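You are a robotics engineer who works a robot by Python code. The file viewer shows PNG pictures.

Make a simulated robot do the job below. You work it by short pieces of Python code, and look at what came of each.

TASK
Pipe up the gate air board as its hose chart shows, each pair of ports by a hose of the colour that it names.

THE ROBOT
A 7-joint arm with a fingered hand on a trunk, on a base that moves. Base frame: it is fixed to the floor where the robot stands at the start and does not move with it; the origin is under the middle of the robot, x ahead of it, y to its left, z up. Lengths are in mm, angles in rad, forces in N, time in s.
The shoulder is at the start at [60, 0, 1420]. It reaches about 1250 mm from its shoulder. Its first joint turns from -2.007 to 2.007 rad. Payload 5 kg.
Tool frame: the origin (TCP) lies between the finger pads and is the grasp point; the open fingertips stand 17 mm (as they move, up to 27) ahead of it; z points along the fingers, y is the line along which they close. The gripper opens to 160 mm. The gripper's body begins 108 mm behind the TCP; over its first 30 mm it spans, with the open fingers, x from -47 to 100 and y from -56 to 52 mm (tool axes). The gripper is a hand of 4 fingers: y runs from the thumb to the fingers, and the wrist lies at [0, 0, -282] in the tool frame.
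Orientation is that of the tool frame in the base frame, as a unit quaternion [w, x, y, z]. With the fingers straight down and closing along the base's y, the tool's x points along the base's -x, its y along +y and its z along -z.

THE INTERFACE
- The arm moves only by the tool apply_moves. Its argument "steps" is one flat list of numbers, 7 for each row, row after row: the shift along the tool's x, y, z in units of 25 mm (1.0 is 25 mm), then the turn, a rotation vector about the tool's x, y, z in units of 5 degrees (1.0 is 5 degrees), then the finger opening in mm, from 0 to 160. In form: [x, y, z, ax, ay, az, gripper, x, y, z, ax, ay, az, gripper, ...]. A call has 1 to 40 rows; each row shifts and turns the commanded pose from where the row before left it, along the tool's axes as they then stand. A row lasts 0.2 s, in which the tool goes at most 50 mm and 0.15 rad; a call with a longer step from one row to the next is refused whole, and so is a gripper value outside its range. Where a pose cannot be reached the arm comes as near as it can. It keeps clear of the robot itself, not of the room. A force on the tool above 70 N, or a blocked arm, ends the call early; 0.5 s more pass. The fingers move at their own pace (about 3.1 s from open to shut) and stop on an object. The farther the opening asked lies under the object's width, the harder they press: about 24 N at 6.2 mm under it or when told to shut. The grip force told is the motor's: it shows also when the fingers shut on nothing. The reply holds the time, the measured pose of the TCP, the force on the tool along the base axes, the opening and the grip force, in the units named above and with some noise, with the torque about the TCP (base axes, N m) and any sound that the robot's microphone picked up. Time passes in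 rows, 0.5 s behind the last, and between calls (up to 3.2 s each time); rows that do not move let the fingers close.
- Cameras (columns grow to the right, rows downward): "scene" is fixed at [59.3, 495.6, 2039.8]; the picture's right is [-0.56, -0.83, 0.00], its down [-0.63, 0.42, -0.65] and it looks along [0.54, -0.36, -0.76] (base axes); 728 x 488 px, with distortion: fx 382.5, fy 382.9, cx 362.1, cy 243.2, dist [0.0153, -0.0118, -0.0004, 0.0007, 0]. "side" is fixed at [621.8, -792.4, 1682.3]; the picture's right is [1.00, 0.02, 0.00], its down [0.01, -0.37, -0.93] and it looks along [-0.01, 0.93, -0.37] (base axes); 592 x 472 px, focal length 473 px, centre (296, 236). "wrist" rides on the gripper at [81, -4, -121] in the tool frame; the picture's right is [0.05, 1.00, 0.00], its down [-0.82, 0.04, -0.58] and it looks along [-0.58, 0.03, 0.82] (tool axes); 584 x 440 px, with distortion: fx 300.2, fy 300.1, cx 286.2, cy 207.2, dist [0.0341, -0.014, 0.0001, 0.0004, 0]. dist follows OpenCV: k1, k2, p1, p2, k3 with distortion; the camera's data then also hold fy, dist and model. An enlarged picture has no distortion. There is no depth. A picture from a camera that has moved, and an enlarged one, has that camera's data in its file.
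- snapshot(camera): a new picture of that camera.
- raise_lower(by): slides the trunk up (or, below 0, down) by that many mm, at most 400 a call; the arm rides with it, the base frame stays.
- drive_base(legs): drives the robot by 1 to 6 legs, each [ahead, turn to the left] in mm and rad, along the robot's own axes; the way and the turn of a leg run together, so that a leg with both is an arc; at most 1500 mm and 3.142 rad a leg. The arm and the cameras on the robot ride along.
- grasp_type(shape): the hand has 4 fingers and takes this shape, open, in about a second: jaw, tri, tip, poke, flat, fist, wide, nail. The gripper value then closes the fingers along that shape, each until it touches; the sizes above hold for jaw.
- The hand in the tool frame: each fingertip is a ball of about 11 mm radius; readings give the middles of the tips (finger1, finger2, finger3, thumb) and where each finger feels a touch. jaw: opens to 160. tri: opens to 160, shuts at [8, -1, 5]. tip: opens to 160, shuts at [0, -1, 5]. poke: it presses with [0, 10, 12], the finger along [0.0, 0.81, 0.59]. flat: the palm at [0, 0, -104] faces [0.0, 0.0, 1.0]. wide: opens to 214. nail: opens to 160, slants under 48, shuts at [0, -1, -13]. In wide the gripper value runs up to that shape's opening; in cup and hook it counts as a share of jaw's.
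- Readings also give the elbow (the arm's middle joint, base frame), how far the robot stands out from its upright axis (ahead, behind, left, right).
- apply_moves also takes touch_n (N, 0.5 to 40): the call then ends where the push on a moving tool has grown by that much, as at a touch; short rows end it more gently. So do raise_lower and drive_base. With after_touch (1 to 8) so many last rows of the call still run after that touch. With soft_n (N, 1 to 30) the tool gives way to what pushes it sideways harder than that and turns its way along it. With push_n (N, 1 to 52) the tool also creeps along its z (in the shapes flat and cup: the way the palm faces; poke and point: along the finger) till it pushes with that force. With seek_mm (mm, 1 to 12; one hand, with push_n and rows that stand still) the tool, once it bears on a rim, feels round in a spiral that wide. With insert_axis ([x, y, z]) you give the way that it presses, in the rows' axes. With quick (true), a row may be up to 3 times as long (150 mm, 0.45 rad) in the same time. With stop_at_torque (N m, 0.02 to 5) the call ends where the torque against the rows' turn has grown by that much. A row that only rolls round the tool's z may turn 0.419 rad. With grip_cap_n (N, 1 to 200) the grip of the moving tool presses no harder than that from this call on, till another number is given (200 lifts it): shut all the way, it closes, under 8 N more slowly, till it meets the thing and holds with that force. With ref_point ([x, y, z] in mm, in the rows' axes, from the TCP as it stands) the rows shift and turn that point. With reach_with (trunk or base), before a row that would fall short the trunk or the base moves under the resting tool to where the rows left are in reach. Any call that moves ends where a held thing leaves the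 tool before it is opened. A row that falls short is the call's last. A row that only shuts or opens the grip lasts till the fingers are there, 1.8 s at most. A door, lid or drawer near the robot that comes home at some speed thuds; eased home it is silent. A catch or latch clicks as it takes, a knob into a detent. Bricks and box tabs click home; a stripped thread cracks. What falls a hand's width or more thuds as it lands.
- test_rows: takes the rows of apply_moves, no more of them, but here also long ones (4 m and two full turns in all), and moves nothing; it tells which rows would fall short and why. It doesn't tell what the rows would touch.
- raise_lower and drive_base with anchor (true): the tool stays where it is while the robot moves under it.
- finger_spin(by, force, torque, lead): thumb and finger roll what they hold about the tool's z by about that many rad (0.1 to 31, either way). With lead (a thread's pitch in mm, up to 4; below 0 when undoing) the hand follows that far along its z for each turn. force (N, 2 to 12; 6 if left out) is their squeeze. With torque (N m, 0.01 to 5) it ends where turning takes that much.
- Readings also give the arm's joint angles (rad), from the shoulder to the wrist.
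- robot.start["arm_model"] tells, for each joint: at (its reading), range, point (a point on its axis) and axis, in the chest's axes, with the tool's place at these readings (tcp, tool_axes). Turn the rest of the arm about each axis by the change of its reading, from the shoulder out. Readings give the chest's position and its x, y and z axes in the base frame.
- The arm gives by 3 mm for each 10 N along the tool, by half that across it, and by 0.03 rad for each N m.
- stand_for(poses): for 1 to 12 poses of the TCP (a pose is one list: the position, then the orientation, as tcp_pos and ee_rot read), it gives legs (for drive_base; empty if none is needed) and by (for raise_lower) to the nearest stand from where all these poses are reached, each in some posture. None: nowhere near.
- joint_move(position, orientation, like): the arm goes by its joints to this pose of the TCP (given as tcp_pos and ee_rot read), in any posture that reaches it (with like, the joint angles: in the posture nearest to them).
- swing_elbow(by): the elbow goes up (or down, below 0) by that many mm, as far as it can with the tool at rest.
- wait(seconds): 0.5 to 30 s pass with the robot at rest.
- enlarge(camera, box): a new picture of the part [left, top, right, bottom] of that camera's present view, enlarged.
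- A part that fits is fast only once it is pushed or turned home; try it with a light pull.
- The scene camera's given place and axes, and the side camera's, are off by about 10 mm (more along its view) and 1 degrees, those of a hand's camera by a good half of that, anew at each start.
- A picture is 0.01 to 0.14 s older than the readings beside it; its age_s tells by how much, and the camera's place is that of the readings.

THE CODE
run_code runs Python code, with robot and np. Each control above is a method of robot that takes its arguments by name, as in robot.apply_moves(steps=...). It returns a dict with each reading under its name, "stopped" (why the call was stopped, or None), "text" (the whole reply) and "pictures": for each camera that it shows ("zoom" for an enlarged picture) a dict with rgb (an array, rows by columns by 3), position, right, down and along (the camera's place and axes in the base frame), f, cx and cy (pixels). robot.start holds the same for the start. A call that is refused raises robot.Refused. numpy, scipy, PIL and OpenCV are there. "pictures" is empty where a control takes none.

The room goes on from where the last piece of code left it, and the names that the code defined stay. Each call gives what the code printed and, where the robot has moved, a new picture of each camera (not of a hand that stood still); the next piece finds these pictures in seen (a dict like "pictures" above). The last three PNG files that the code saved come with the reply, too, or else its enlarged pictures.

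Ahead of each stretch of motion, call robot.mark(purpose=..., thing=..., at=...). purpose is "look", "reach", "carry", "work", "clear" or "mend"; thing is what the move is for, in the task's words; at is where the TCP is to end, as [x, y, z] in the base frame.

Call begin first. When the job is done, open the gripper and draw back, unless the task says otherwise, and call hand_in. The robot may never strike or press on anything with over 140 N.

Request:
begin()

```text
The code runs in /workdir/runs/start0.
time: 0.0
tcp_pos: [562.4, -302.4, 1604.3]
ee_rot: [0.0, 0.0, 1.0, 0.0]
ft_force: [-0.5, 0.6, 0.1]
wrist_torque: [0.03, 0.01, -0.04]
width: 160.3
grasp_force: 0.0
shape: jaw
fingertips: [[30.0, 90.0, 6.9], [0.2, 88.9, 7.2], [-30.1, 90.0, 7.0], [0.0, -91.6, 4.6]]
joint angles: [0.328, 0.168, -0.253, 1.543, 0.042, 1.436, -2.154]
elbow: [173.8, -53.1, 1903.8]
trunk travel left (down, up): [-775.0, 215.0]
robot x, y, heading: [0.6, 3.3, -0.005]
stands out: [618.0, 310.0, 350.0, 411.0]
chest position: [0.4, 0.7, 1419.5]
chest axes: [[1.0, 0.0, 0.0], [0.0, 1.0, 0.0], [0.0, 0.0, 1.0]]
at 0 s; pictures: scene, wrist, side
```

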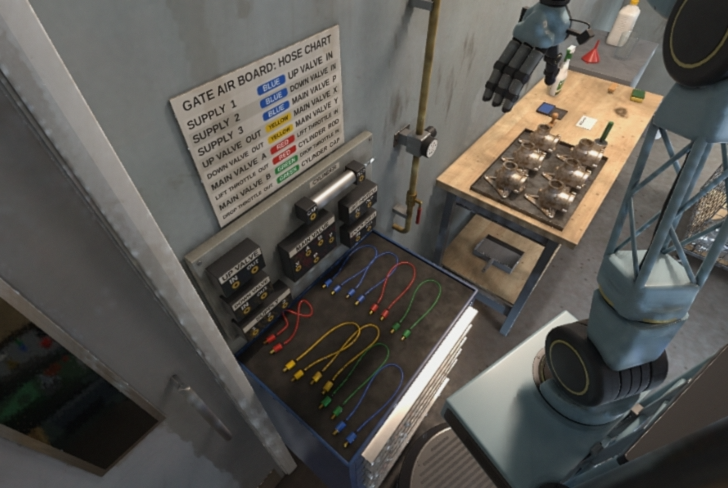

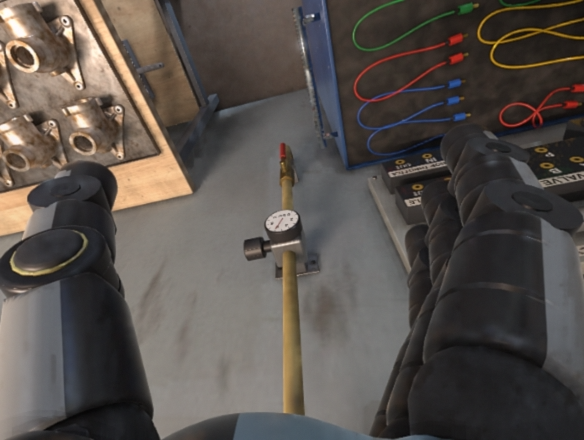

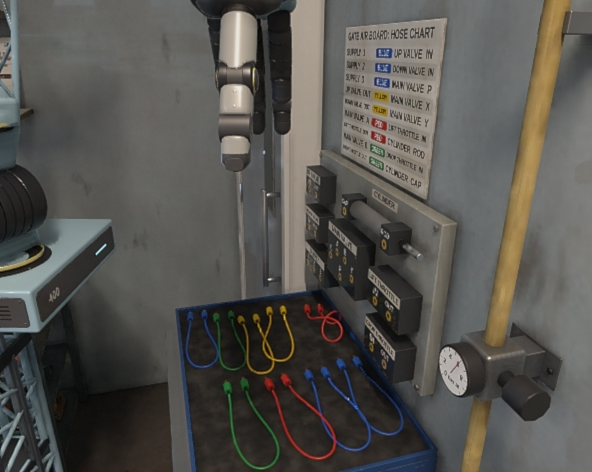

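```python
import numpy as np, cv2
from PIL import Image
print(robot.start.keys())
for k,v in robot.start['pictures'].items():
    print(k,{a:(b if a!='rgb' else b.shape) for a,b in v.items()})
print(robot.start['arm_model'])
def sv(p,name):
    Image.fromarray(p['rgb']).save(name)
r=robot.enlarge(camera='scene',box=[160,15,360,235]); sv(r['pictures']['zoom'],'a.png'); print(r['pictures']['zoom']['rgb'].shape)
r=robot.enlarge(camera='scene',box=[190,140,400,360]); sv(r['pictures']['zoom'],'b.png')
r=robot.enlarge(camera='scene',box=[250,230,470,460]); sv(r['pictures']['zoom'],'c.png')
print({a:(b if a!='rgb' else b.shape) for a,b in r['pictures']['zoom'].items()})
```

```text
dict_keys(['stopped', 'text', 'time', 'tcp_pos', 'ee_rot', 'ft_force', 'wrist_torque', 'width', 'grasp_force', 'shape', 'fingertips', 'joint angles', 'elbow', 'trunk travel left (down, up)', 'robot x, y, heading', 'stands out', 'chest position', 'chest axes', 'pictures', 'arm_model'])
scene {'position': array([  59.3,  495.6, 2039.8]), 'right': array([-0.5569, -0.8306,  0.    ]), 'down': array([-0.6319,  0.4237, -0.6489]), 'along': array([ 0.539 , -0.3614, -0.7609]), 'f': 382.5, 'cx': 362.1, 'cy': 243.2, 'fy': 382.9, 'dist': array([ 0.0153, -0.0118, -0.0004,  0.0007,  0.    ]), 'model': 'radial', 'age_s': 0.037, 'rgb': (488, 728, 3)}
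wrist {'position': array([ 480.1, -308.5, 1724.6]), 'right': array([-0.0522,  0.9987, -0.001 ]), 'down': array([0.8156, 0.0432, 0.577 ]), 'along': array([ 0.5762,  0.0293, -0.8167]), 'f': 300.2, 'cx': 286.2, 'cy': 207.2, 'fy': 300.1, 'dist': array([ 0.0341, -0.014 ,  0.0001,  0.0004,  0.    ]), 'model': 'radial', 'age_s': 0.02, 'rgb': (440, 584, 3)}
side {'position': array([ 621.8, -792.4, 1682.3]), 'right': array([0.9999, 0.0151, 0.    ]), 'down': array([ 0.0056, -0.3728, -0.9279]), 'along': array([-0.014 ,  0.9278, -0.3729]), 'f': 472.7, 'cx': 296.0, 'cy': 236.0, 'age_s': 0.026, 'rgb': (472, 592, 3)}
{'at': [0.32795, 0.1679, -0.25272, 1.5427, 0.04259, 1.43606, -2.15391], 'range': [[-1.95477, 1.95477], [-0.31416, 2.70526], [-2.56563, 2.56563], [0.03491, 2.56563], [-2.86234, 2.86234], [-2.00713, 2.00713], [-3.00197, 3.00197]], 'point': [[59.9, 0.0, -99.9], [59.9, 0.0, 0.1], [83.6, -8.1, 147.7], [174.5, -50.4, 485.3], [302.3, -132.5, 508.3], [561.6, -303.4, 466.3], [561.6, -303.4, 396.3]], 'axis': [[0.0, 0.0, -1.0], [0.322, 0.9467, 0.0], [0.1582, -0.0538, 0.9859], [0.5452, 0.8372, -0.0418], [0.8273, -0.5455, -0.134], [0.5505, 0.8349, 0.0003], [0.0004, 0.0001, -1.0]], 'slides': [False, False, False, False, False, False, False], 'tcp': [561.7, -303.4, 184.6], 'tool_axes': [[-1.0, -0.0002, -0.0004], [-0.0002, 1.0, 0.0001], [0.0004, 0.0001, -1.0]]}
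(485, 728, 3)
{'position': array([  59.3,  495.6, 2039.8]), 'right': array([-0.5569, -0.8306,  0.    ]), 'down': array([-0.6319,  0.4237, -0.6489]), 'along': array([ 0.539 , -0.3614, -0.7609]), 'f': 810.1, 'cx': 368.4, 'cy': 27.9, 'age_s': 0.037, 'rgb': (485, 728, 3)}
at 0 s; pictures: a.png, b.png, c.png
```

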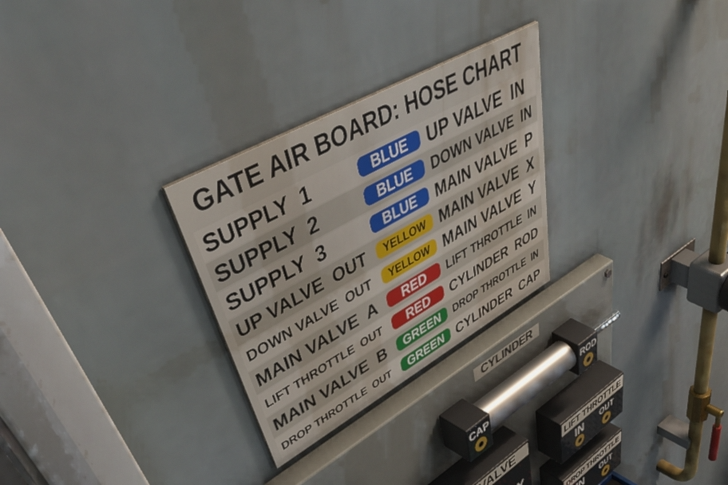

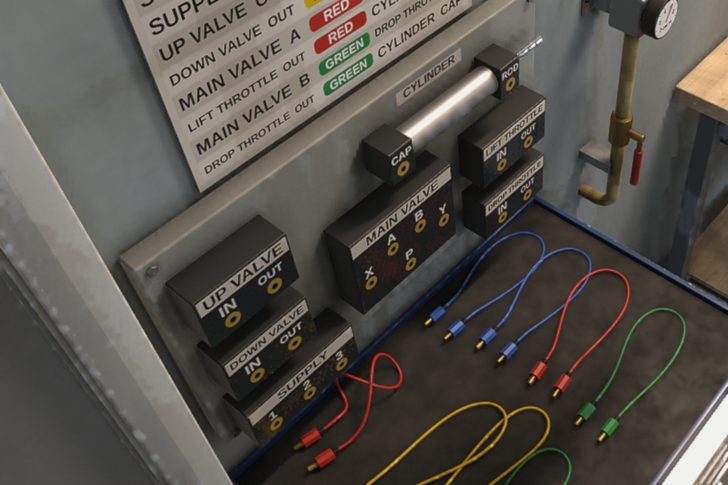

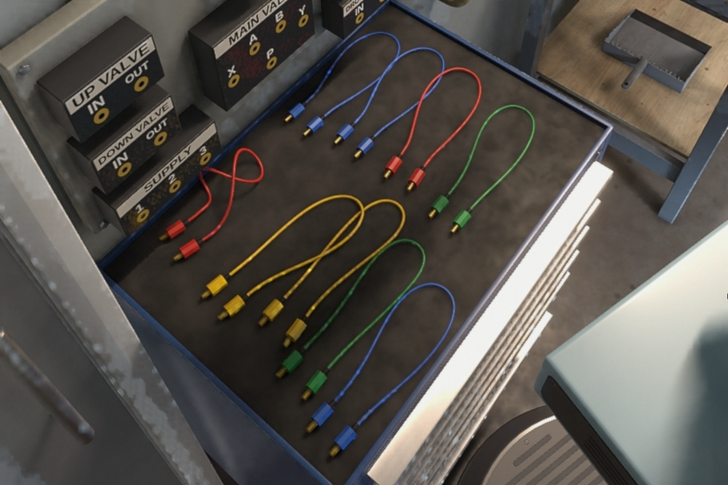

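```python
Z={}
def zoom(cam,box,name):
    r=robot.enlarge(camera=cam,box=box); p=r['pictures']['zoom']; Z[name]=p; sv(p,name+'.png'); return p
zoom('side',[290,140,470,410],'s1')
zoom('side',[170,290,350,400],'s2')
zoom('side',[200,345,440,472],'s3')
for k,p in Z.items(): print(k,p['rgb'].shape,p['f'],p['cx'],p['cy'])
```

```text
s1 (472, 592, 3) 826.4 149.2 167.8
s2 (472, 592, 3) 1554.8 414.4 -122.5
s3 (472, 592, 3) 1166.1 236.8 -110.1
at 0 s; pictures: s1.png, s2.png, s3.png
```

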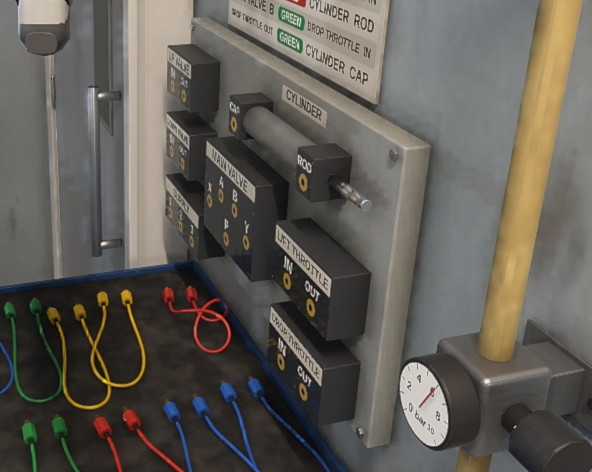

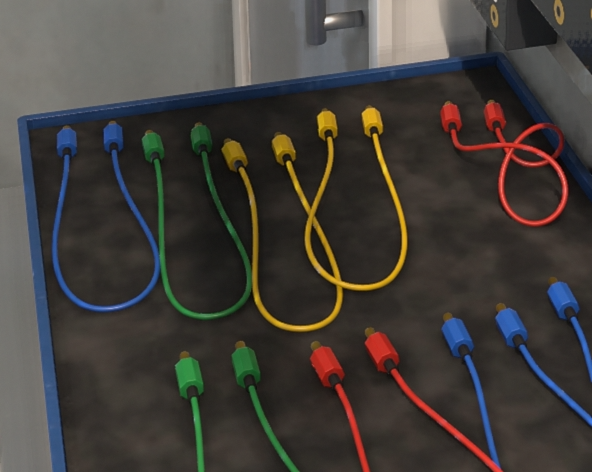

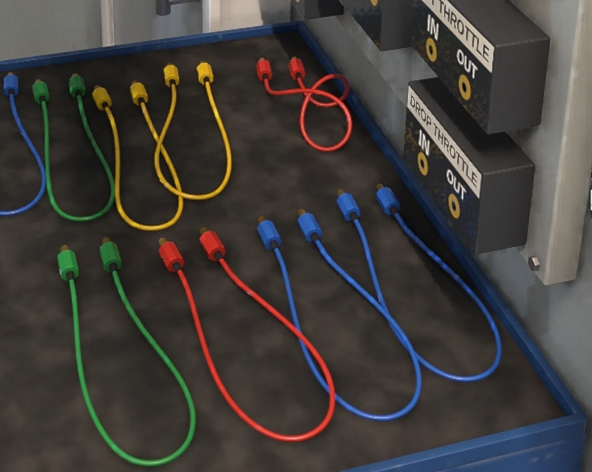

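```python
def ray(p,u,v):
    fy=p.get('fy',p['f'])
    if 'dist' in p:
        K=np.array([[p['f'],0,p['cx']],[0,fy,p['cy']],[0,0,1.]])
        x,y=cv2.undistortPoints(np.array([[[u,v]]],float),K,np.array(p['dist'],float))[0,0]
    else:
        x,y=(u-p['cx'])/p['f'],(v-p['cy'])/fy
    d=x*np.array(p['right'])+y*np.array(p['down'])+np.array(p['along'])
    return np.array(p['position'],float),d/np.linalg.norm(d)
def proj(p,X):
    X=np.atleast_2d(np.array(X,float))-p['position']
    c=np.stack([X@p['right'],X@p['down'],X@p['along']],1)
    x=c[:,0]/c[:,2];y=c[:,1]/c[:,2]
    if 'dist' in p:
        k1,k2,p1,p2,k3=p['dist'];r2=x*x+y*y
        s=1+k1*r2+k2*r2**2+k3*r2**3
        x,y=x*s+2*p1*x*y+p2*(r2+2*x*x),y*s+p1*(r2+2*y*y)+2*p2*x*y
    return np.stack([x*p['f']+p['cx'],y*p.get('fy',p['f'])+p['cy']],1).squeeze()
def tri(rays):
    A=np.zeros((3,3));b=np.zeros(3)
    for o,d in rays:
        M=np.eye(3)-np.outer(d,d);A+=M;b+=M@o
    X=np.linalg.solve(A,b)
    return X,[float(np.linalg.norm(np.cross(X-o,d))) for o,d in rays]
def onplane(r,n,c):
    o,d=r;n=np.array(n,float);return o+d*(c-o@n)/(d@n)
zoom('scene',[200,255,321,345],'c1')
zoom('scene',[270,175,391,280],'c2')
zoom('side',[295,160,395,290],'s4')
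```

```text
at 0 s; pictures: c1.png, c2.png, s4.png
```

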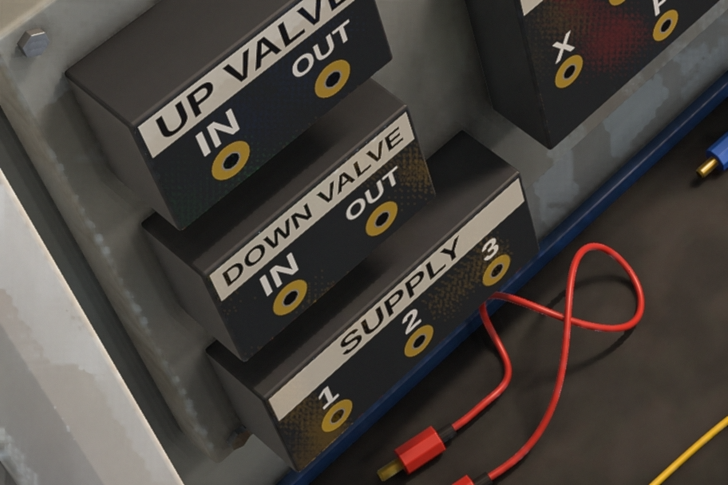

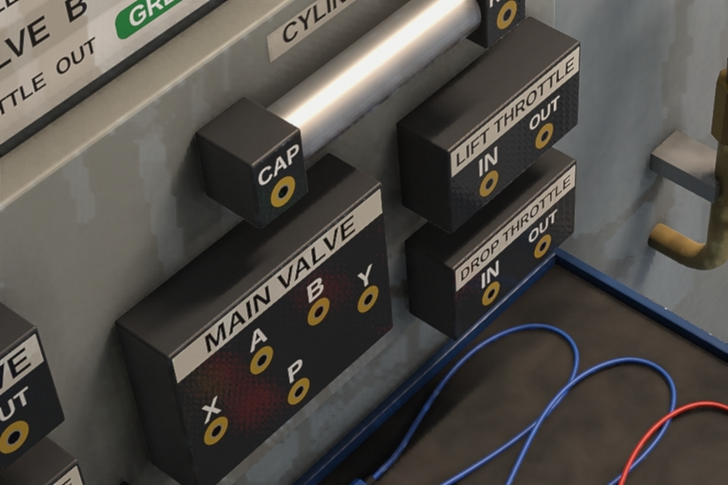

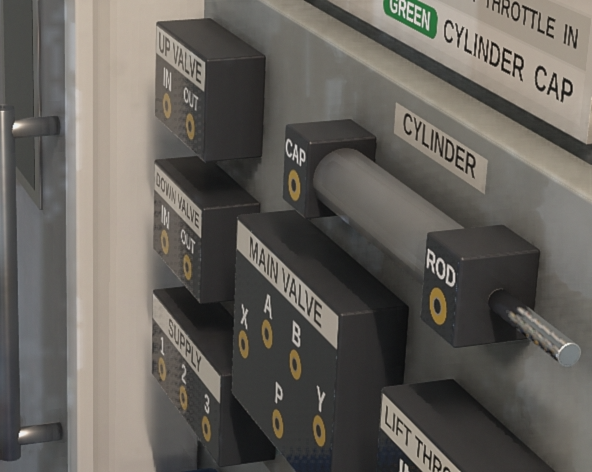

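```python
sc={'UI':('c1',231,160),'UO':('c1',332,78),'DI':('c1',290,297),'DO':('c1',381,218),'S1':('c1',336,415),'S2':('c1',419,340),'S3':('c1',496,269),
'X':('c2',216,430),'A':('c2',261,359),'B':('c2',318,310),'Y':('c2',367,298),'P':('c2',299,390),'CAP':('c2',283,191),'ROD':('c2',507,13),
'LI':('c2',489,183),'LO':('c2',544,135),'TI':('c2',491,293),'TO':('c2',543,245)}
sd={'UI':('s4',167,105),'UO':('s4',190,126),'DI':('s4',165,241),'DO':('s4',187,267),'S1':('s4',162,368),'S2':('s4',183,397),'S3':('s4',206,428),
'X':('s4',243,343),'A':('s4',267,333),'B':('s4',295,364),'Y':('s4',319,430),'P':('s4',278,423),'CAP':('s4',294,184),'ROD':('s4',438,306),
'LI':('s3',431,49),'LO':('s3',465,88),'TI':('s3',423,164),'TO':('s3',455,206)}
def refine(name,u,v,R=14):
    im=Z[name]['rgb'].astype(float)
    y0,x0=max(0,int(v-R)),max(0,int(u-R))
    s=im[y0:int(v+R+1),x0:int(u+R+1)]
    w=np.clip((s[...,0]+s[...,1])/2-s[...,2]-25,0,30)
    yy,xx=np.mgrid[0:s.shape[0],0:s.shape[1]]
    return x0+(w*xx).sum()/w.sum(),y0+(w*yy).sum()/w.sum()
P0={}
for k in sc:
    a=ray(Z[sc[k][0]],*sc[k][1:]);b=ray(Z[sd[k][0]],*sd[k][1:])
    X,e=tri([a,b]);P0[k]=X;print(k,X.round(1),np.round(e,1))
A=np.array(list(P0.values()));c=A.mean(0);u,s,vt=np.linalg.svd(A-c);print(c,vt,s, ((A-c)@vt[2]).round(1))
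zoom('scene',[255,290,376,400],'c3')
zoom('scene',[290,355,411,455],'c4')
zoom('scene',[310,240,450,350],'c5')
```

```text
UI [ 635.9  459.9 1315.1] [5.1 5.1]
UO [ 652.2  406.8 1314.9] [4.9 4.9]
DI [ 635.2  460.9 1204.9] [5.3 5.3]
DO [ 651.5  407.7 1204.4] [5. 5.]
S1 [ 633.8  463.9 1094.4] [5.3 5.3]
S2 [ 649.6  411.  1094.3] [5.4 5.4]
S3 [ 665.9  358.9 1094. ] [5.3 5.3]
X [ 687.3  289.8 1194.6] [5.4 5.4]
A [ 700.5  248.9 1220.2] [5.3 5.3]
B [ 715.3  201.2 1219.9] [5.2 5.2]
Y [ 727.7  160.9 1193.5] [5.4 5.4]
P [ 707.6  224.9 1165.8] [5.6 5.6]
CAP [ 711.2  214.9 1335.5] [5.5 5.5]
ROD [ 770.2   24.8 1334.1] [5.6 5.6]
LI [ 763.2   44.8 1202.8] [5.9 5.9]
LO [ 781.6  -12.5 1201.4] [5.7 5.7]
TI [ 763.1   44.7 1091.2] [5.9 5.9]
TO [ 781.1  -12.6 1091.2] [6.2 6.2]
[ 701.82855691  244.37286586 1198.44856833] [[ 0.29517318 -0.9552638  -0.01854376]
 [ 0.00929229 -0.01653741  0.99982007]
 [-0.95539858 -0.29529238  0.00399519]] [745.74253631 349.21527888   0.93349792] [-0.2 -0.1 -0.2 -0.1 -0.2  0.3  0.1  0.4  0.   0.  -0.1  0.1  0.3  0.
  0.3 -0.4 -0.  -0.3]
at 0 s; pictures: c3.png, c4.png, c5.png
```

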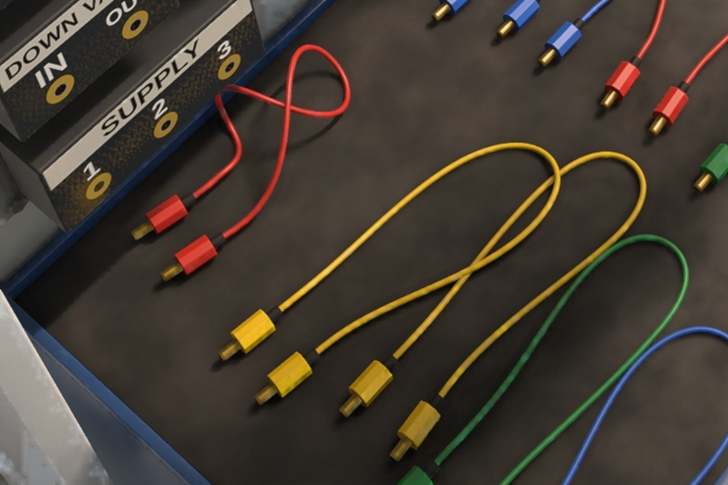

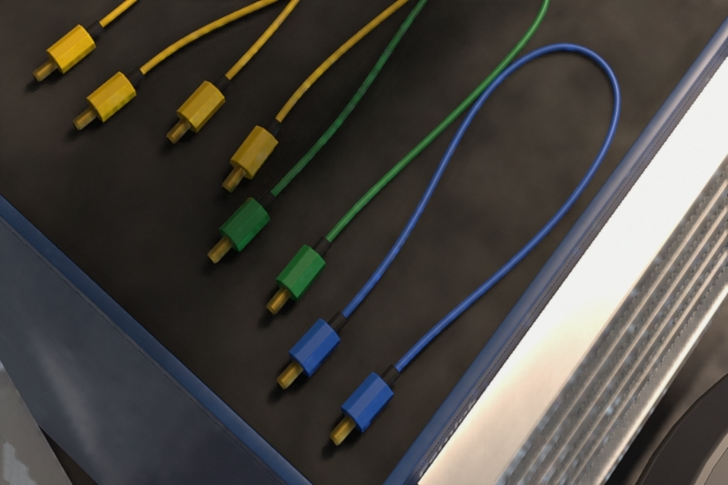

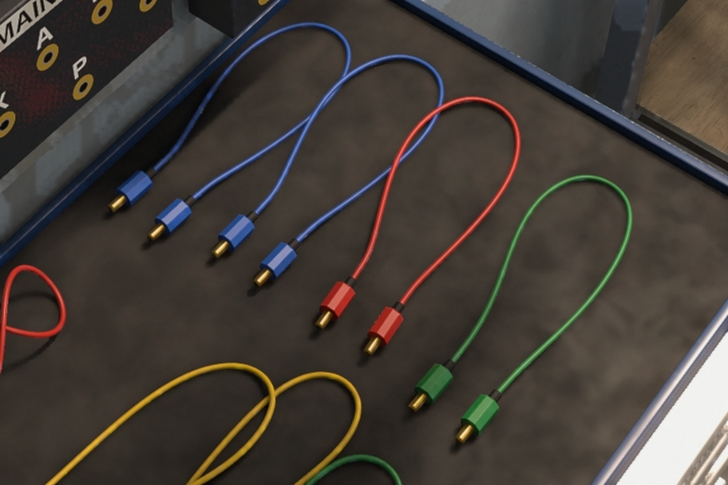

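```python
pl_sc={'r1a':('c3',167,214),'r1b':('c3',196,254),'y1a':('c3',253,331),'y1b':('c3',290,373),'y2a':('c3',371,383),'y2b':('c3',418,425),
'g1a':('c4',245,224),'g1b':('c4',301,271),'b1a':('c4',314,347),'b1b':('c4',367,401),
'b2a':('c5',135,187),'b2b':('c5',173,215),'b3a':('c5',236,231),'b3b':('c5',279,259),'r2a':('c5',338,298),'r2b':('c5',386,324),'g2a':('c5',435,381),'g2b':('c5',480,412)}
pl_sd={'r1a':('s2',494,114),'r1b':('s2',451,115),'y1a':('s2',372,121),'y1b':('s2',327,125),'y2a':('s2',284,149),'y2b':('s2',234,155),
'g1a':('s2',201,138),'g1b':('s2',153,147),'b1a':('s2',113,137),'b1b':('s2',67,142),
'b2a':('s3',387,200),'b2b':('s3',348,206),'b3a':('s3',309,226),'b3b':('s3',269,234),'r2a':('s3',212,245),'r2b':('s3',171,255),'g2a':('s3',111,255),'g2b':('s3',68,265)}
G0={}
nin=np.array([0.9554,0.2953,0]);lf=np.array([-0.2953,0.9554,0])
for k in pl_sc:
    a=ray(Z[pl_sc[k][0]],*pl_sc[k][1:]);b=ray(Z[pl_sd[k][0]],*pl_sd[k][1:])
    X,e=tri([a,b]);G0[k]=X;print(k,X.round(1),np.round(e,1),round(X@nin,1),round(X@lf,1))
for k,X in P0.items(): print(k,round(X@nin,1),round(X@lf,1),round(X[2],1))
zoom('scene',[280,345,340,385],'d1')
zoom('scene',[360,295,420,345],'d2')
zoom('side',[215,365,305,405],'d3')
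```

```text
r1a [669.6 428.5 958.6] [6.4 6.4] 766.3 211.6
r1b [630.8 424.9 959.5] [6.3 6.3] 728.2 219.6
y1a [560.5 417.2 957.8] [5.7 5.7] 658.7 233.1
y1b [521.  410.1 958. ] [5.2 5.2] 618.9 237.9
y2a [486.1 369.7 958. ] [5.4 5.4] 573.6 209.7
y2b [444.6 358.2 959.1] [4.7 4.7] 530.5 211.0
g1a [412.2 382.9 960.6] [5.2 5.2] 506.9 244.1
g1b [372.7 369.7 959.6] [4.6 4.6] 465.2 243.2
b1a [335.  384.6 960.4] [4.6 4.6] 433.6 268.5
b1b [296.4 375.4 960.7] [4.6 4.6] 394.0 271.1
b2a [752.4 176.1 955.9] [6. 6.] 770.9 -54.0
b2b [712.9 165.4 956.6] [5.6 5.6] 730.0 -52.5
b3a [673.1 133.5 957.2] [5.3 5.3] 682.5 -71.2
b3b [634.1 120.5 957.6] [5.4 5.4] 641.3 -72.2
r2a [580.6 103.3 958.4] [4.6 4.6] 585.3 -72.7
r2b [542.9  87.3 959.4] [4.7 4.7] 544.5 -76.9
g2a [486.6  86.  959.8] [5.1 5.1] 490.2 -61.5
g2b [449.1  73.7 958.6] [4. 4.] 450.9 -62.2
UI 743.4 251.6 1315.1
UO 743.3 196.1 1314.9
DI 742.9 252.7 1204.9
DO 742.8 197.1 1204.4
S1 742.5 256.0 1094.4
S2 742.0 200.8 1094.3
S3 742.1 146.2 1094.0
X 742.2 73.9 1194.6
A 742.7 30.9 1220.2
B 742.8 -19.0 1219.9
Y 742.8 -61.2 1193.5
P 742.4 5.9 1165.8
CAP 743.0 -4.7 1335.5
ROD 743.2 -203.8 1334.1
LI 742.4 -182.5 1202.8
LO 743.1 -242.8 1201.4
TI 742.3 -182.6 1091.2
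TO 742.5 -242.7 1091.2
at 0 s; pictures: d1.png, d2.png, d3.png
```

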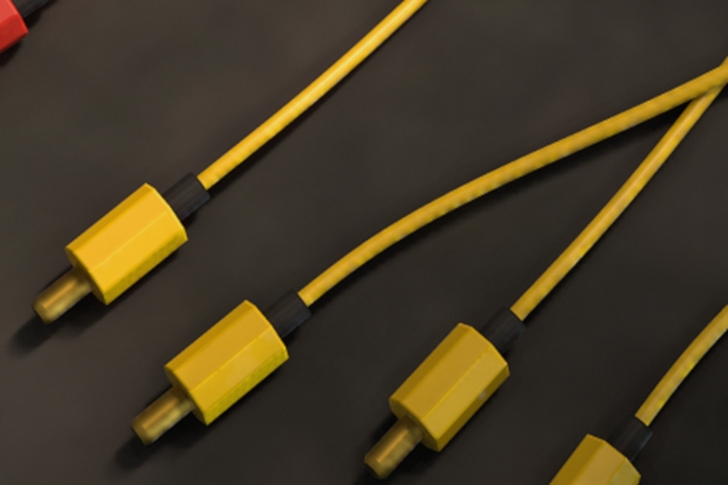

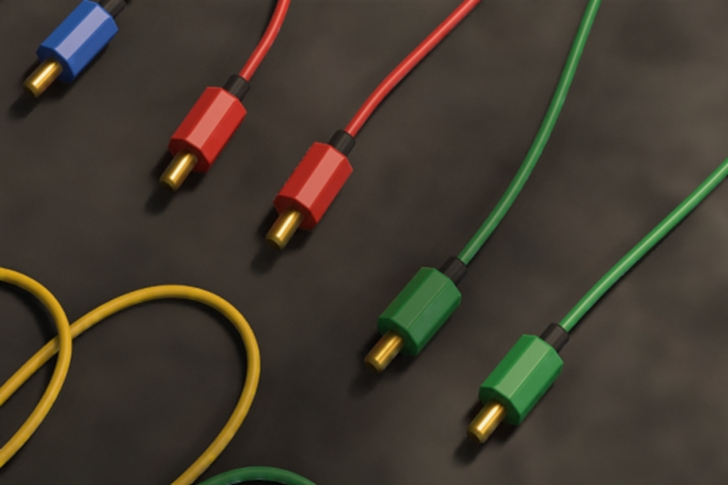

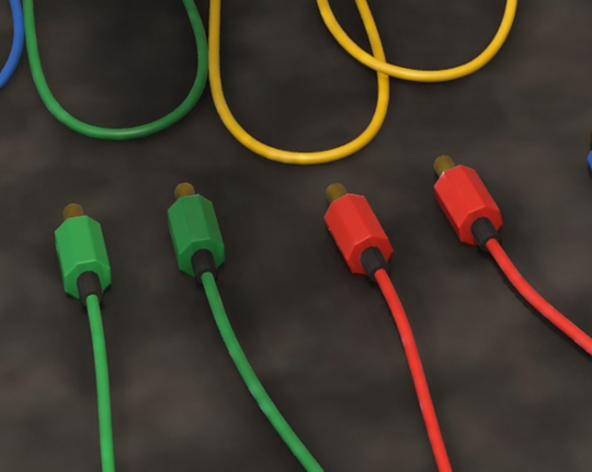

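```python
def B(X): X=np.array(X,float); return np.array([X@nin,X@lf,X[2]])
def W(b): return b[0]*nin+b[1]*lf+np.array([0,0,b[2]])
def hp(name,u,v,z): return onplane(ray(Z[name],u,v),[0,0,1],z)
print(Z['d1']['f'])
for pts in [[(148,184),(187,238)],[(67,250),(106,304)],[(247,301),(288,357)],[(166,367),(206,424)]]:
    a,b=[hp('d1',*q,959) for q in pts]; print('width',np.linalg.norm(a-b))
print('len',np.linalg.norm(hp('d1',148,184,959)-hp('d1',67,250,959)),np.linalg.norm(hp('d1',187,238,959)-hp('d1',106,304,959)))
print('stem',np.linalg.norm(hp('d1',86,277,959)-hp('d1',41,312,959)), np.linalg.norm(hp('d1',35,302,959)-hp('d1',50,322,959)))
print('boot',np.linalg.norm(hp('d1',168,211,959)-hp('d1',200,186,959)))
S=robot.start['pictures'];Z['sc0']=S['scene'];Z['sd0']=S['side'];Z['w0']=S['wrist']
for nm,a,b in [('tray back-left',(236,356),(322,290)),('tray front-left',(352,463),(176,309)),('tray back-right',(371,231),(436,452)),('plate TL',(185,257),(321,151)),('plate TR',(371,132),(457,222)),('gauge',(431,148),(454,370))]:
    X,e=tri([ray(S['scene'],*a),ray(S['side'],*b)]);print(nm,B(X).round(),np.round(e))
print('front right',B(hp('sc0',477,289,970)))
def fp(name,u,v,n=742.6): return B(onplane(ray(Z[name],u,v),nin,n)).round()
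print('supply',fp('c1',267,400),fp('c1',298,470),fp('c1',519,172),fp('c1',537,252))
print('main',fp('c2',170,358),fp('c2',381,184),fp('c2',392,326))
print('drop',fp('c2',455,268),fp('c2',455,340),fp('c2',575,160),fp('c2',573,232))
print('ring',fp('c1',315,88),fp('c1',349,67),fp('c1',332,78))
zoom('scene',[0,100,360,488],'e1')
zoom('side',[150,0,330,200],'e2')
zoom('scene',[450,0,630,120],'e3')
```

```text
4645.4
width 17.456360417527403
width 17.27832777432013
width 17.5641952869259
width 17.44192733866974
len 24.086300175874996 23.888175839714872
stem 12.89564609988628 6.451456741699232
boot 9.442319776192926
tray back-left [807. 315. 958.] [8. 8.]
tray front-left [356. 315. 967.] [6. 6.]
tray back-right [ 813. -345.  942.] [8. 8.]
plate TL [ 799.  303. 1412.] [3. 3.]
plate TR [ 805. -321. 1407.] [13. 13.]
gauge [ 697. -510. 1285.] [6. 6.]
front right [ 353.6267077  -338.19905078  970.        ]
supply [ 743.  282. 1140.] [ 743.  284. 1068.] [ 743.  115. 1142.] [ 743.  116. 1065.]
main [ 743.   91. 1272.] [ 743.  -86. 1271.] [ 743.  -86. 1137.]
drop [ 743. -151. 1138.] [ 743. -148. 1064.] [ 743. -285. 1139.] [ 743. -286. 1062.]
ring [ 743.  204. 1310.] [ 743.  186. 1306.] [ 743.  195. 1308.]
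at 0 s; pictures: e1.png, e2.png, e3.png
```

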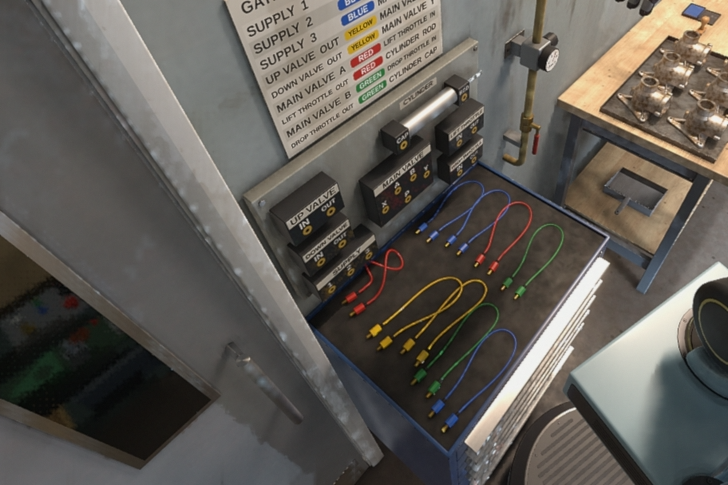

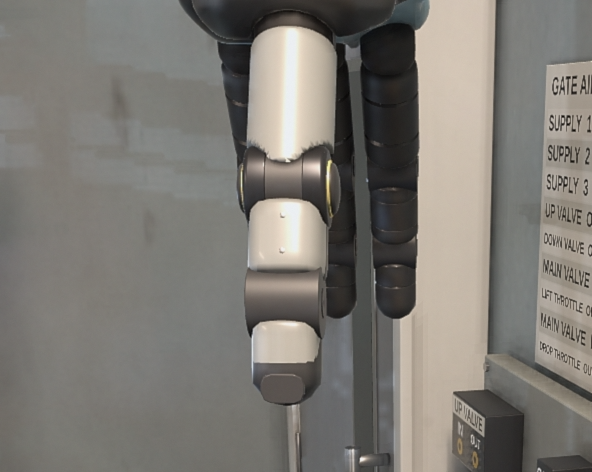

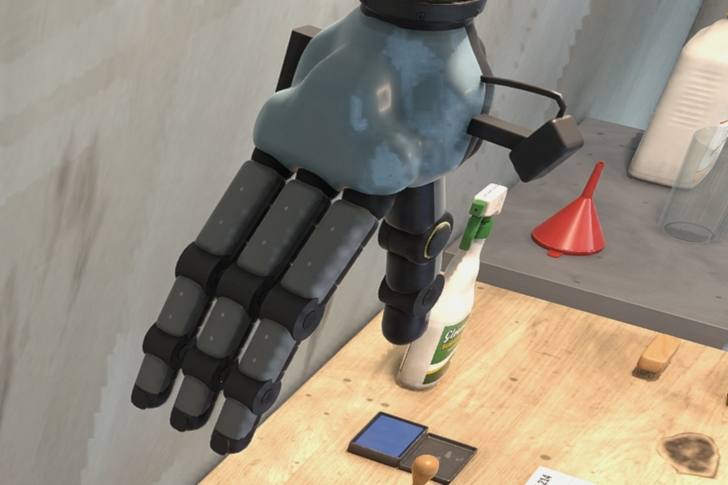

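```python
zoom('scene',[255,290,335,360],'f1')
zoom('side',[295,295,355,350],'f2')
zoom('side',[295,345,415,460],'f3')
for nm,a,b in [('door handle top',('e1',228,346),('s1',95,88)),('handle bottom',('e1',300,420),('s1',97,254))]:
    X,e=tri([ray(Z[a[0]],*a[1:]),ray(Z[b[0]],*b[1:])]);print(nm,B(X).round(),np.round(e))
print(B(hp('e1',376,466,0)),B(hp('e1',383,455,0)))
```

```text
door handle top [ 680.  467. 1266.] [11. 11.]
handle bottom [659. 467. 920.] [8. 8.]
[673.48171984 399.31920485   0.        ] [678.99697664 357.63294216   0.        ]
at 0 s; pictures: f1.png, f2.png, f3.png
```

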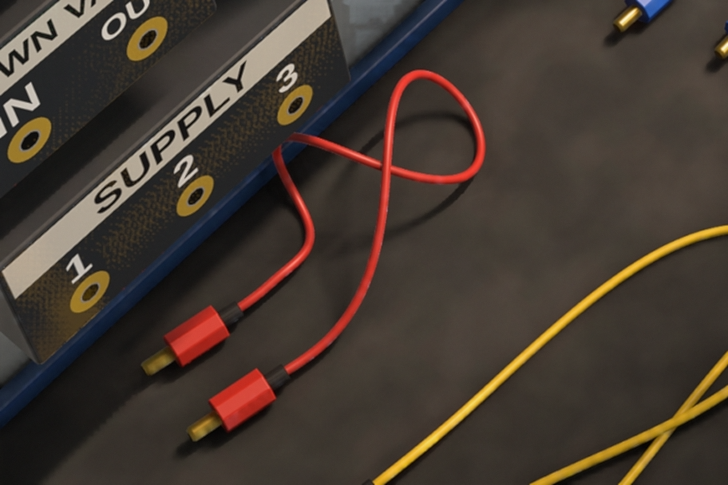

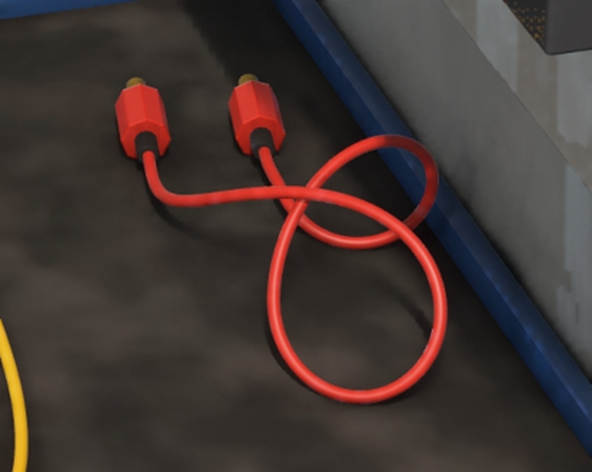

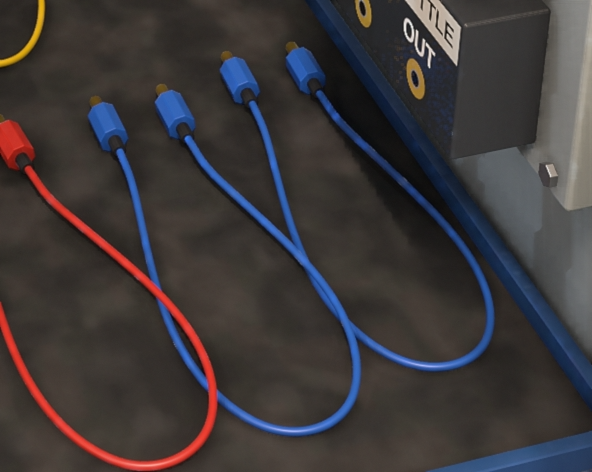

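```python
def plen(name,pts,z=953):
    X=np.array([hp(name,*q,z) for q in pts]);return np.linalg.norm(np.diff(X,axis=0),axis=1).sum()
print('g2',plen('c5',[(453,361),(480,325),(500,280),(515,235),(540,198),(570,180),(595,178),(620,190),(630,215),(622,255),(595,295),(550,342),(499,390)]))
print('r2',plen('c5',[(356,278),(372,245),(382,205),(398,160),(425,120),(455,101),(485,100),(510,118),(519,150),(505,188),(470,228),(430,270),(401,303)]))
print('b3',plen('c5',[(257,211),(280,180),(298,145),(320,105),(355,72),(395,57),(425,63),(441,88),(433,122),(400,162),(345,202),(298,240)]))
print('b2',plen('c5',[(156,169),(185,135),(207,98),(240,58),(280,30),(315,24),(340,36),(348,65),(325,102),(285,137),(235,170),(194,197)]))
print('b1',plen('c4',[(345,313),(385,265),(420,205),(455,140),(490,85),(530,55),(570,46),(600,60),(617,100),(605,150),(565,210),(500,272),(435,330),(398,368)]))
print('y1',plen('c3',[(281,308),(340,260),(410,195),(470,155),(520,145),(550,157),(557,190),(530,230),(470,270),(390,305),(318,350)]))
print('y2',plen('c3',[(397,356),(440,305),(490,245),(545,187),(595,156),(630,160),(643,190),(620,235),(560,285),(490,340),(441,398)]))
robot.mark(purpose='reach',thing='blue hose plug',at=[634,120,965])
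r=robot.grasp_type(shape='nail');print(r['text'])
zoom('side',[150,0,330,200],'e2')
zoom('scene',[450,0,630,120],'e3')
```

```text
g2 445.7055018294617
r2 445.7463090934608
b3 441.73605733326224
b2 441.4946518730488
b1 452.65081948419567
y1 452.2180991121899
y2 450.194775066345
time: 0.9
tcp_pos: [562.5, -302.4, 1604.3]
ee_rot: [0.0, 0.0, 1.0, 0.0]
ft_force: [0.6, 0.2, -0.7]
wrist_torque: [-0.02, 0.0, 0.01]
width: 160.3
grasp_force: 0.1
shape: nail
fingertips: [[29.5, 121.9, -12.4], [0.2, 88.9, 7.2], [-30.4, 122.3, -11.9], [0.2, -93.1, 3.8]]
joint angles: [0.328, 0.168, -0.253, 1.543, 0.042, 1.436, -2.154]
elbow: [173.8, -53.1, 1903.8]
trunk travel left (down, up): [-775.0, 215.0]
robot x, y, heading: [0.6, 3.3, -0.005]
stands out: [618.0, 310.0, 350.0, 412.0]
chest position: [0.4, 0.7, 1419.5]
chest axes: [[1.0, 0.0, -0.0001], [0.0, 1.0, 0.0], [0.0001, 0.0, 1.0]]
at 1 s; pictures: scene, wrist, side, e2.png, e3.png
```

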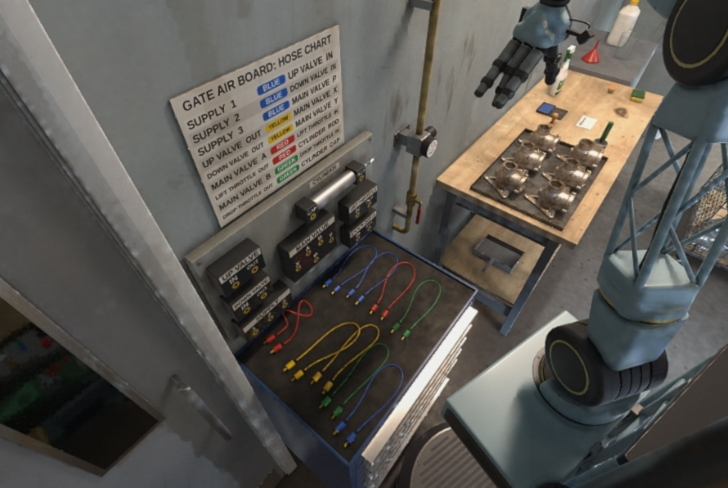

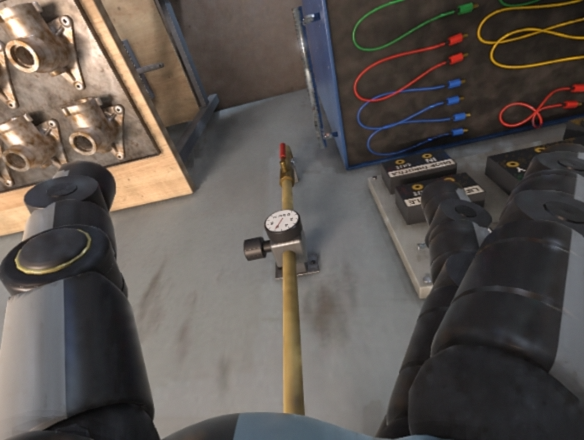

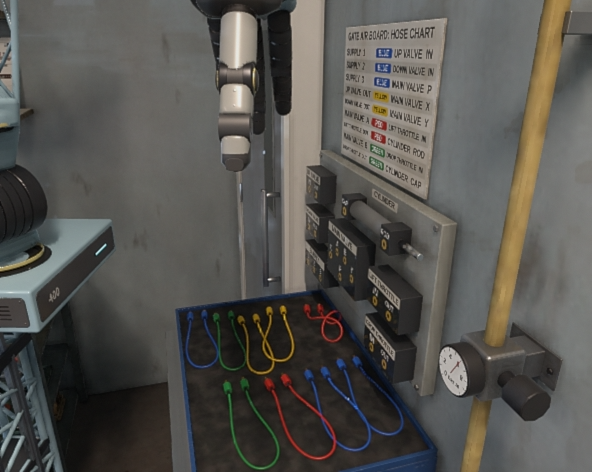

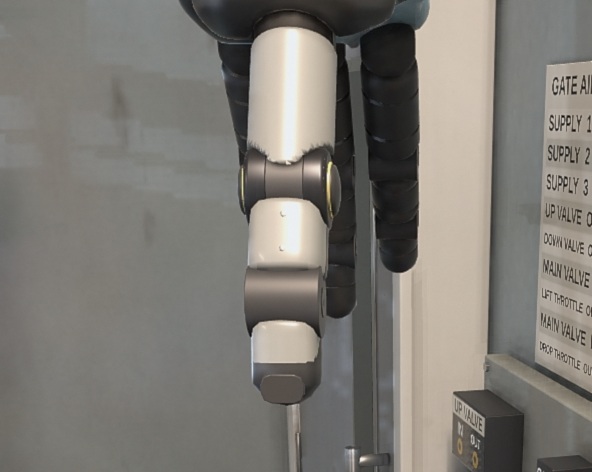

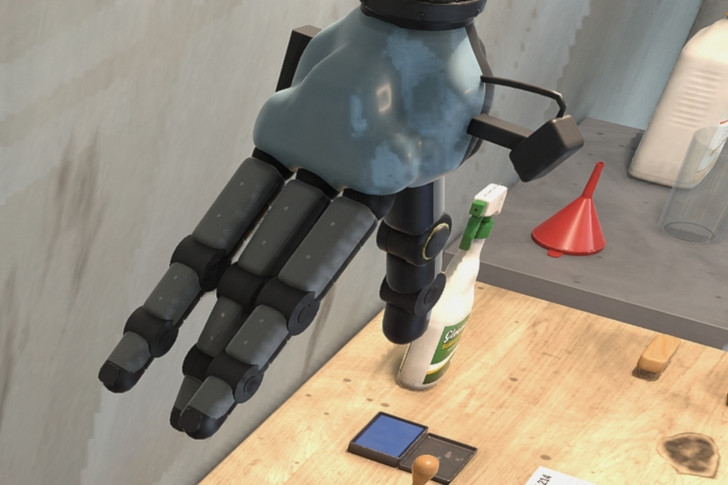

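```python
from scipy.spatial.transform import Rotation as Rot, Slerp
from scipy.interpolate import CubicSpline, PchipInterpolator
def q2R(q): return Rot.from_quat([q[1],q[2],q[3],q[0]]).as_matrix()
def R2q(R): q=Rot.from_matrix(R).as_quat(); return [q[3],q[0],q[1],q[2]]
UP=np.array([0,0,1.])
def rv(ax,deg): ax=np.array(ax,float);return Rot.from_rotvec(ax/np.linalg.norm(ax)*np.radians(deg)).as_matrix()
def dirb(deg): return np.cos(np.radians(deg))*nin+np.sin(np.radians(deg))*lf
def handR(a,th):
    a=np.array(a,float);t=np.radians(th)
    z=np.sin(t)*a-np.cos(t)*UP; x=-np.cos(t)*a-np.sin(t)*UP
    return np.stack([x,np.cross(z,x),z],1)
ST={'last':r,'g':160.}
def cur():
    r=ST['last'];return np.array(r['tcp_pos'],float),q2R(r['ee_rot'])
def mkrows(poses,gs,start=None):
    p,R=start if start is not None else cur();rows=[]
    for (q,Q),g in zip(poses,gs):
        rows+=list(R.T@(q-p)/25)+list(np.degrees(Rot.from_matrix(R.T@Q).as_rotvec())/5)+[float(g)]
        p,R=q,Q
    return [float(x) for x in rows]
def plan(wps,v=40,w=0.125,start=None,nmin=2):
    p0,R0=start if start is not None else cur()
    Ps=np.array([p0]+[np.array(a[0],float) for a in wps]);Rs=[R0]+[a[1] for a in wps]
    d=[max(np.linalg.norm(Ps[i+1]-Ps[i])/v,Rot.from_matrix(Rs[i].T@Rs[i+1]).magnitude()/w,1e-3) for i in range(len(wps))]
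    s=np.r_[0,np.cumsum(d)]
    f=PchipInterpolator(s,Ps,axis=0) if len(wps)>1 else (lambda t:Ps[0]+np.outer(t/s[-1],Ps[1]-Ps[0]))
    sl=Slerp(s,Rot.from_matrix(Rs))
    n=max(nmin,int(np.ceil(s[-1]+1.5)))
    while True:
        k=np.arange(n)+.5; wt=np.minimum(1,np.minimum(k/2.,(n-k)/2.5)); t=np.clip(np.cumsum(wt)/wt.sum()*s[-1],0,s[-1])
        PP=f(t);RR=sl(t).as_matrix()
        dp=np.linalg.norm(np.diff(np.vstack([p0,PP]),axis=0),axis=1).max()
        dr=max(Rot.from_matrix(a.T@b).magnitude() for a,b in zip([R0]+list(RR[:-1]),RR))
        if dp<min(49,v*1.25) and dr<0.147: break
        n+=1
    return list(zip(PP,RR))
def tcp_b():
    return B(cur()[0]).round(1)
zoom('side',[230,100,350,320],'e2')
zoom('scene',[100,200,320,488],'e3')
for nm,p,R in [('pick',W([450,-62,965]),handR(lf,32)),('pick',W([394,270,965]),handR(lf,32)),('ins',W([725,-243,1091]),handR(nin,32)),('ins',W([725,252,1315]),handR(nin,32))]:
    print(nm,robot.test_rows(steps=mkrows([(p,R)],[30]))['text'])
```

```text
pick every row is in reach
fingertips at the last pose, as now bent (base frame): [[340.0, 6.0, 959.0], [361.0, 50.0, 959.0], [325.0, 55.0, 991.0], [536.0, 102.0, 962.0]]
pick would fall short: row 1 (row 1: joint 4, 7 at its end (1 is at the shoulder); short by 435.0 mm and 0.855 rad; another posture of the arm reaches the last pose; with reach_with the robot looks for a place from which the rows are in reach)
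fingertips at the last pose, as now bent (base frame): [[189.0, 307.0, 959.0], [209.0, 350.0, 959.0], [174.0, 356.0, 991.0], [384.0, 403.0, 962.0]]
ins every row is in reach
fingertips at the last pose, as now bent (base frame): [[697.0, 88.0, 1086.0], [741.0, 68.0, 1085.0], [746.0, 103.0, 1117.0], [793.0, -107.0, 1088.0]]
ins every row is in reach
fingertips at the last pose, as now bent (base frame): [[551.0, 561.0, 1310.0], [594.0, 541.0, 1309.0], [600.0, 576.0, 1341.0], [647.0, 366.0, 1312.0]]
at 1 s; pictures: scene, wrist, side, e2.png, e3.png
```

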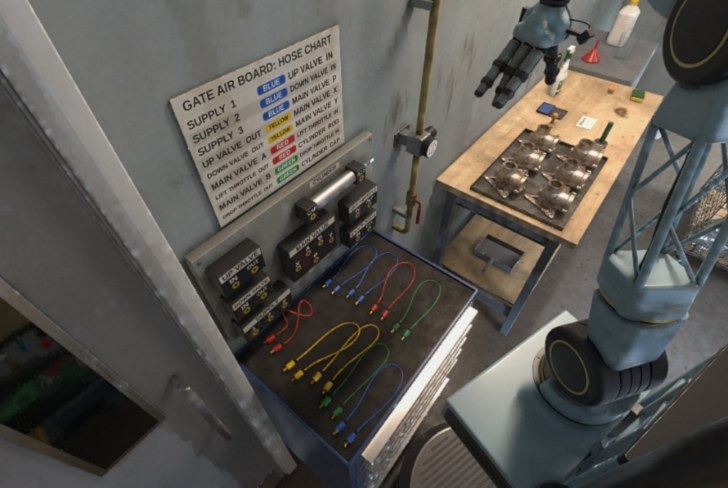

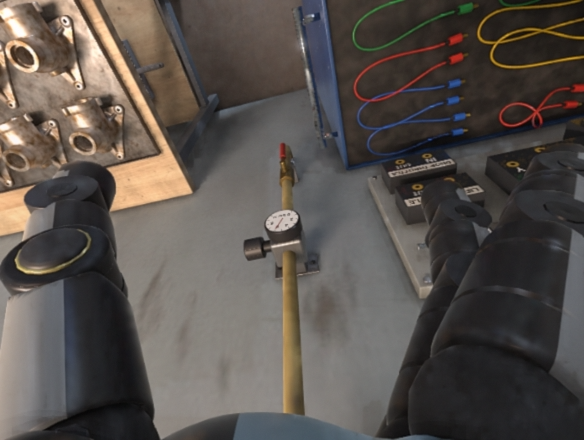

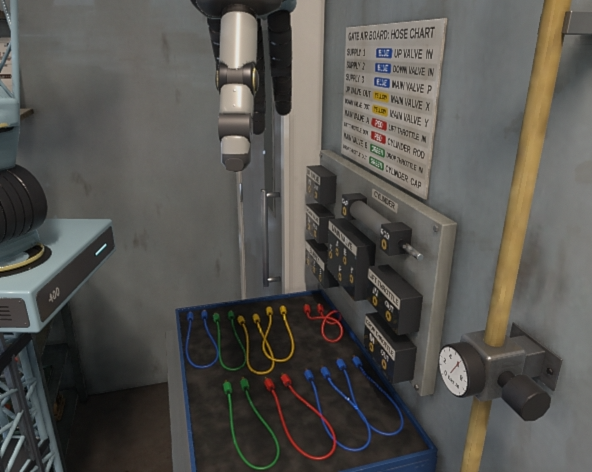

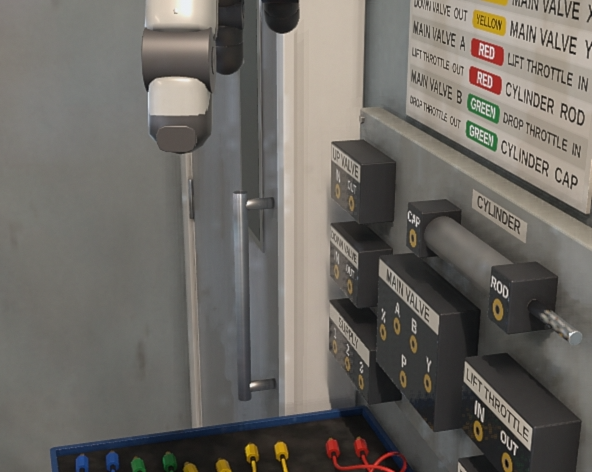

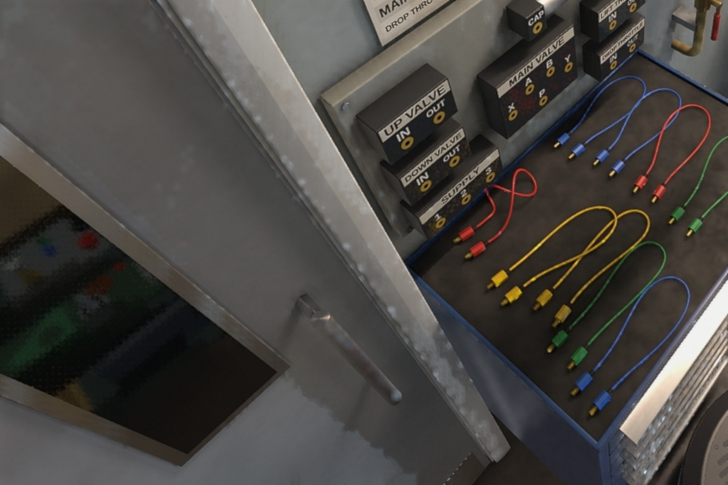

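```python
def vedge(a,b):
    o1,d1=ray(Z[a[0]],*a[1:]);o2,d2=ray(Z[b[0]],*b[1:])
    t=np.linalg.solve(np.stack([d1[:2],-d2[:2]],1),(o2-o1)[:2]);return B(o1+t[0]*d1).round(),B(o2+t[1]*d2).round()
for s in [(283,200),(296,200),(362,60)]:
  for c in [(232,60),(245,60),(277,60),(440,400),(470,380)]:
    print(s,c,vedge(('e3',*c),('e2',*s)))
print('handle',vedge(('e3',360,360),('e2',242,300)))
print('wall junction',fp('e2',362,60,825))
```

```text
(283, 200) (232, 60) (array([ 708.,  377., 1613.]), array([ 708.,  377., 1273.]))
(283, 200) (245, 60) (array([ 706.,  369., 1607.]), array([ 706.,  369., 1276.]))
(283, 200) (277, 60) (array([ 700.,  347., 1592.]), array([ 700.,  347., 1282.]))
(283, 200) (440, 400) (array([718., 416., 575.]), array([ 718.,  416., 1261.]))
(283, 200) (470, 380) (array([701., 350., 569.]), array([ 701.,  350., 1281.]))
(296, 200) (232, 60) (array([ 726.,  374., 1598.]), array([ 726.,  374., 1272.]))
(296, 200) (245, 60) (array([ 724.,  366., 1592.]), array([ 724.,  366., 1275.]))
(296, 200) (277, 60) (array([ 717.,  343., 1577.]), array([ 717.,  343., 1282.]))
(296, 200) (440, 400) (array([737., 415., 521.]), array([ 737.,  415., 1260.]))
(296, 200) (470, 380) (array([718., 346., 518.]), array([ 718.,  346., 1281.]))
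(362, 60) (232, 60) (array([ 815.,  360., 1523.]), array([ 815.,  360., 1464.]))
(362, 60) (245, 60) (array([ 811.,  350., 1516.]), array([ 811.,  350., 1465.]))
(362, 60) (277, 60) (array([ 802.,  325., 1500.]), array([ 802.,  325., 1470.]))
(362, 60) (440, 400) (array([831., 407., 254.]), array([ 831.,  407., 1456.]))
(362, 60) (470, 380) (array([804., 328., 266.]), array([ 804.,  328., 1469.]))
handle (array([ 665.,  466., 1087.]), array([ 665.,  466., 1092.]))
wall junction [ 825.  389. 1459.]
at 1 s; pictures: none, as the robot has not moved
```

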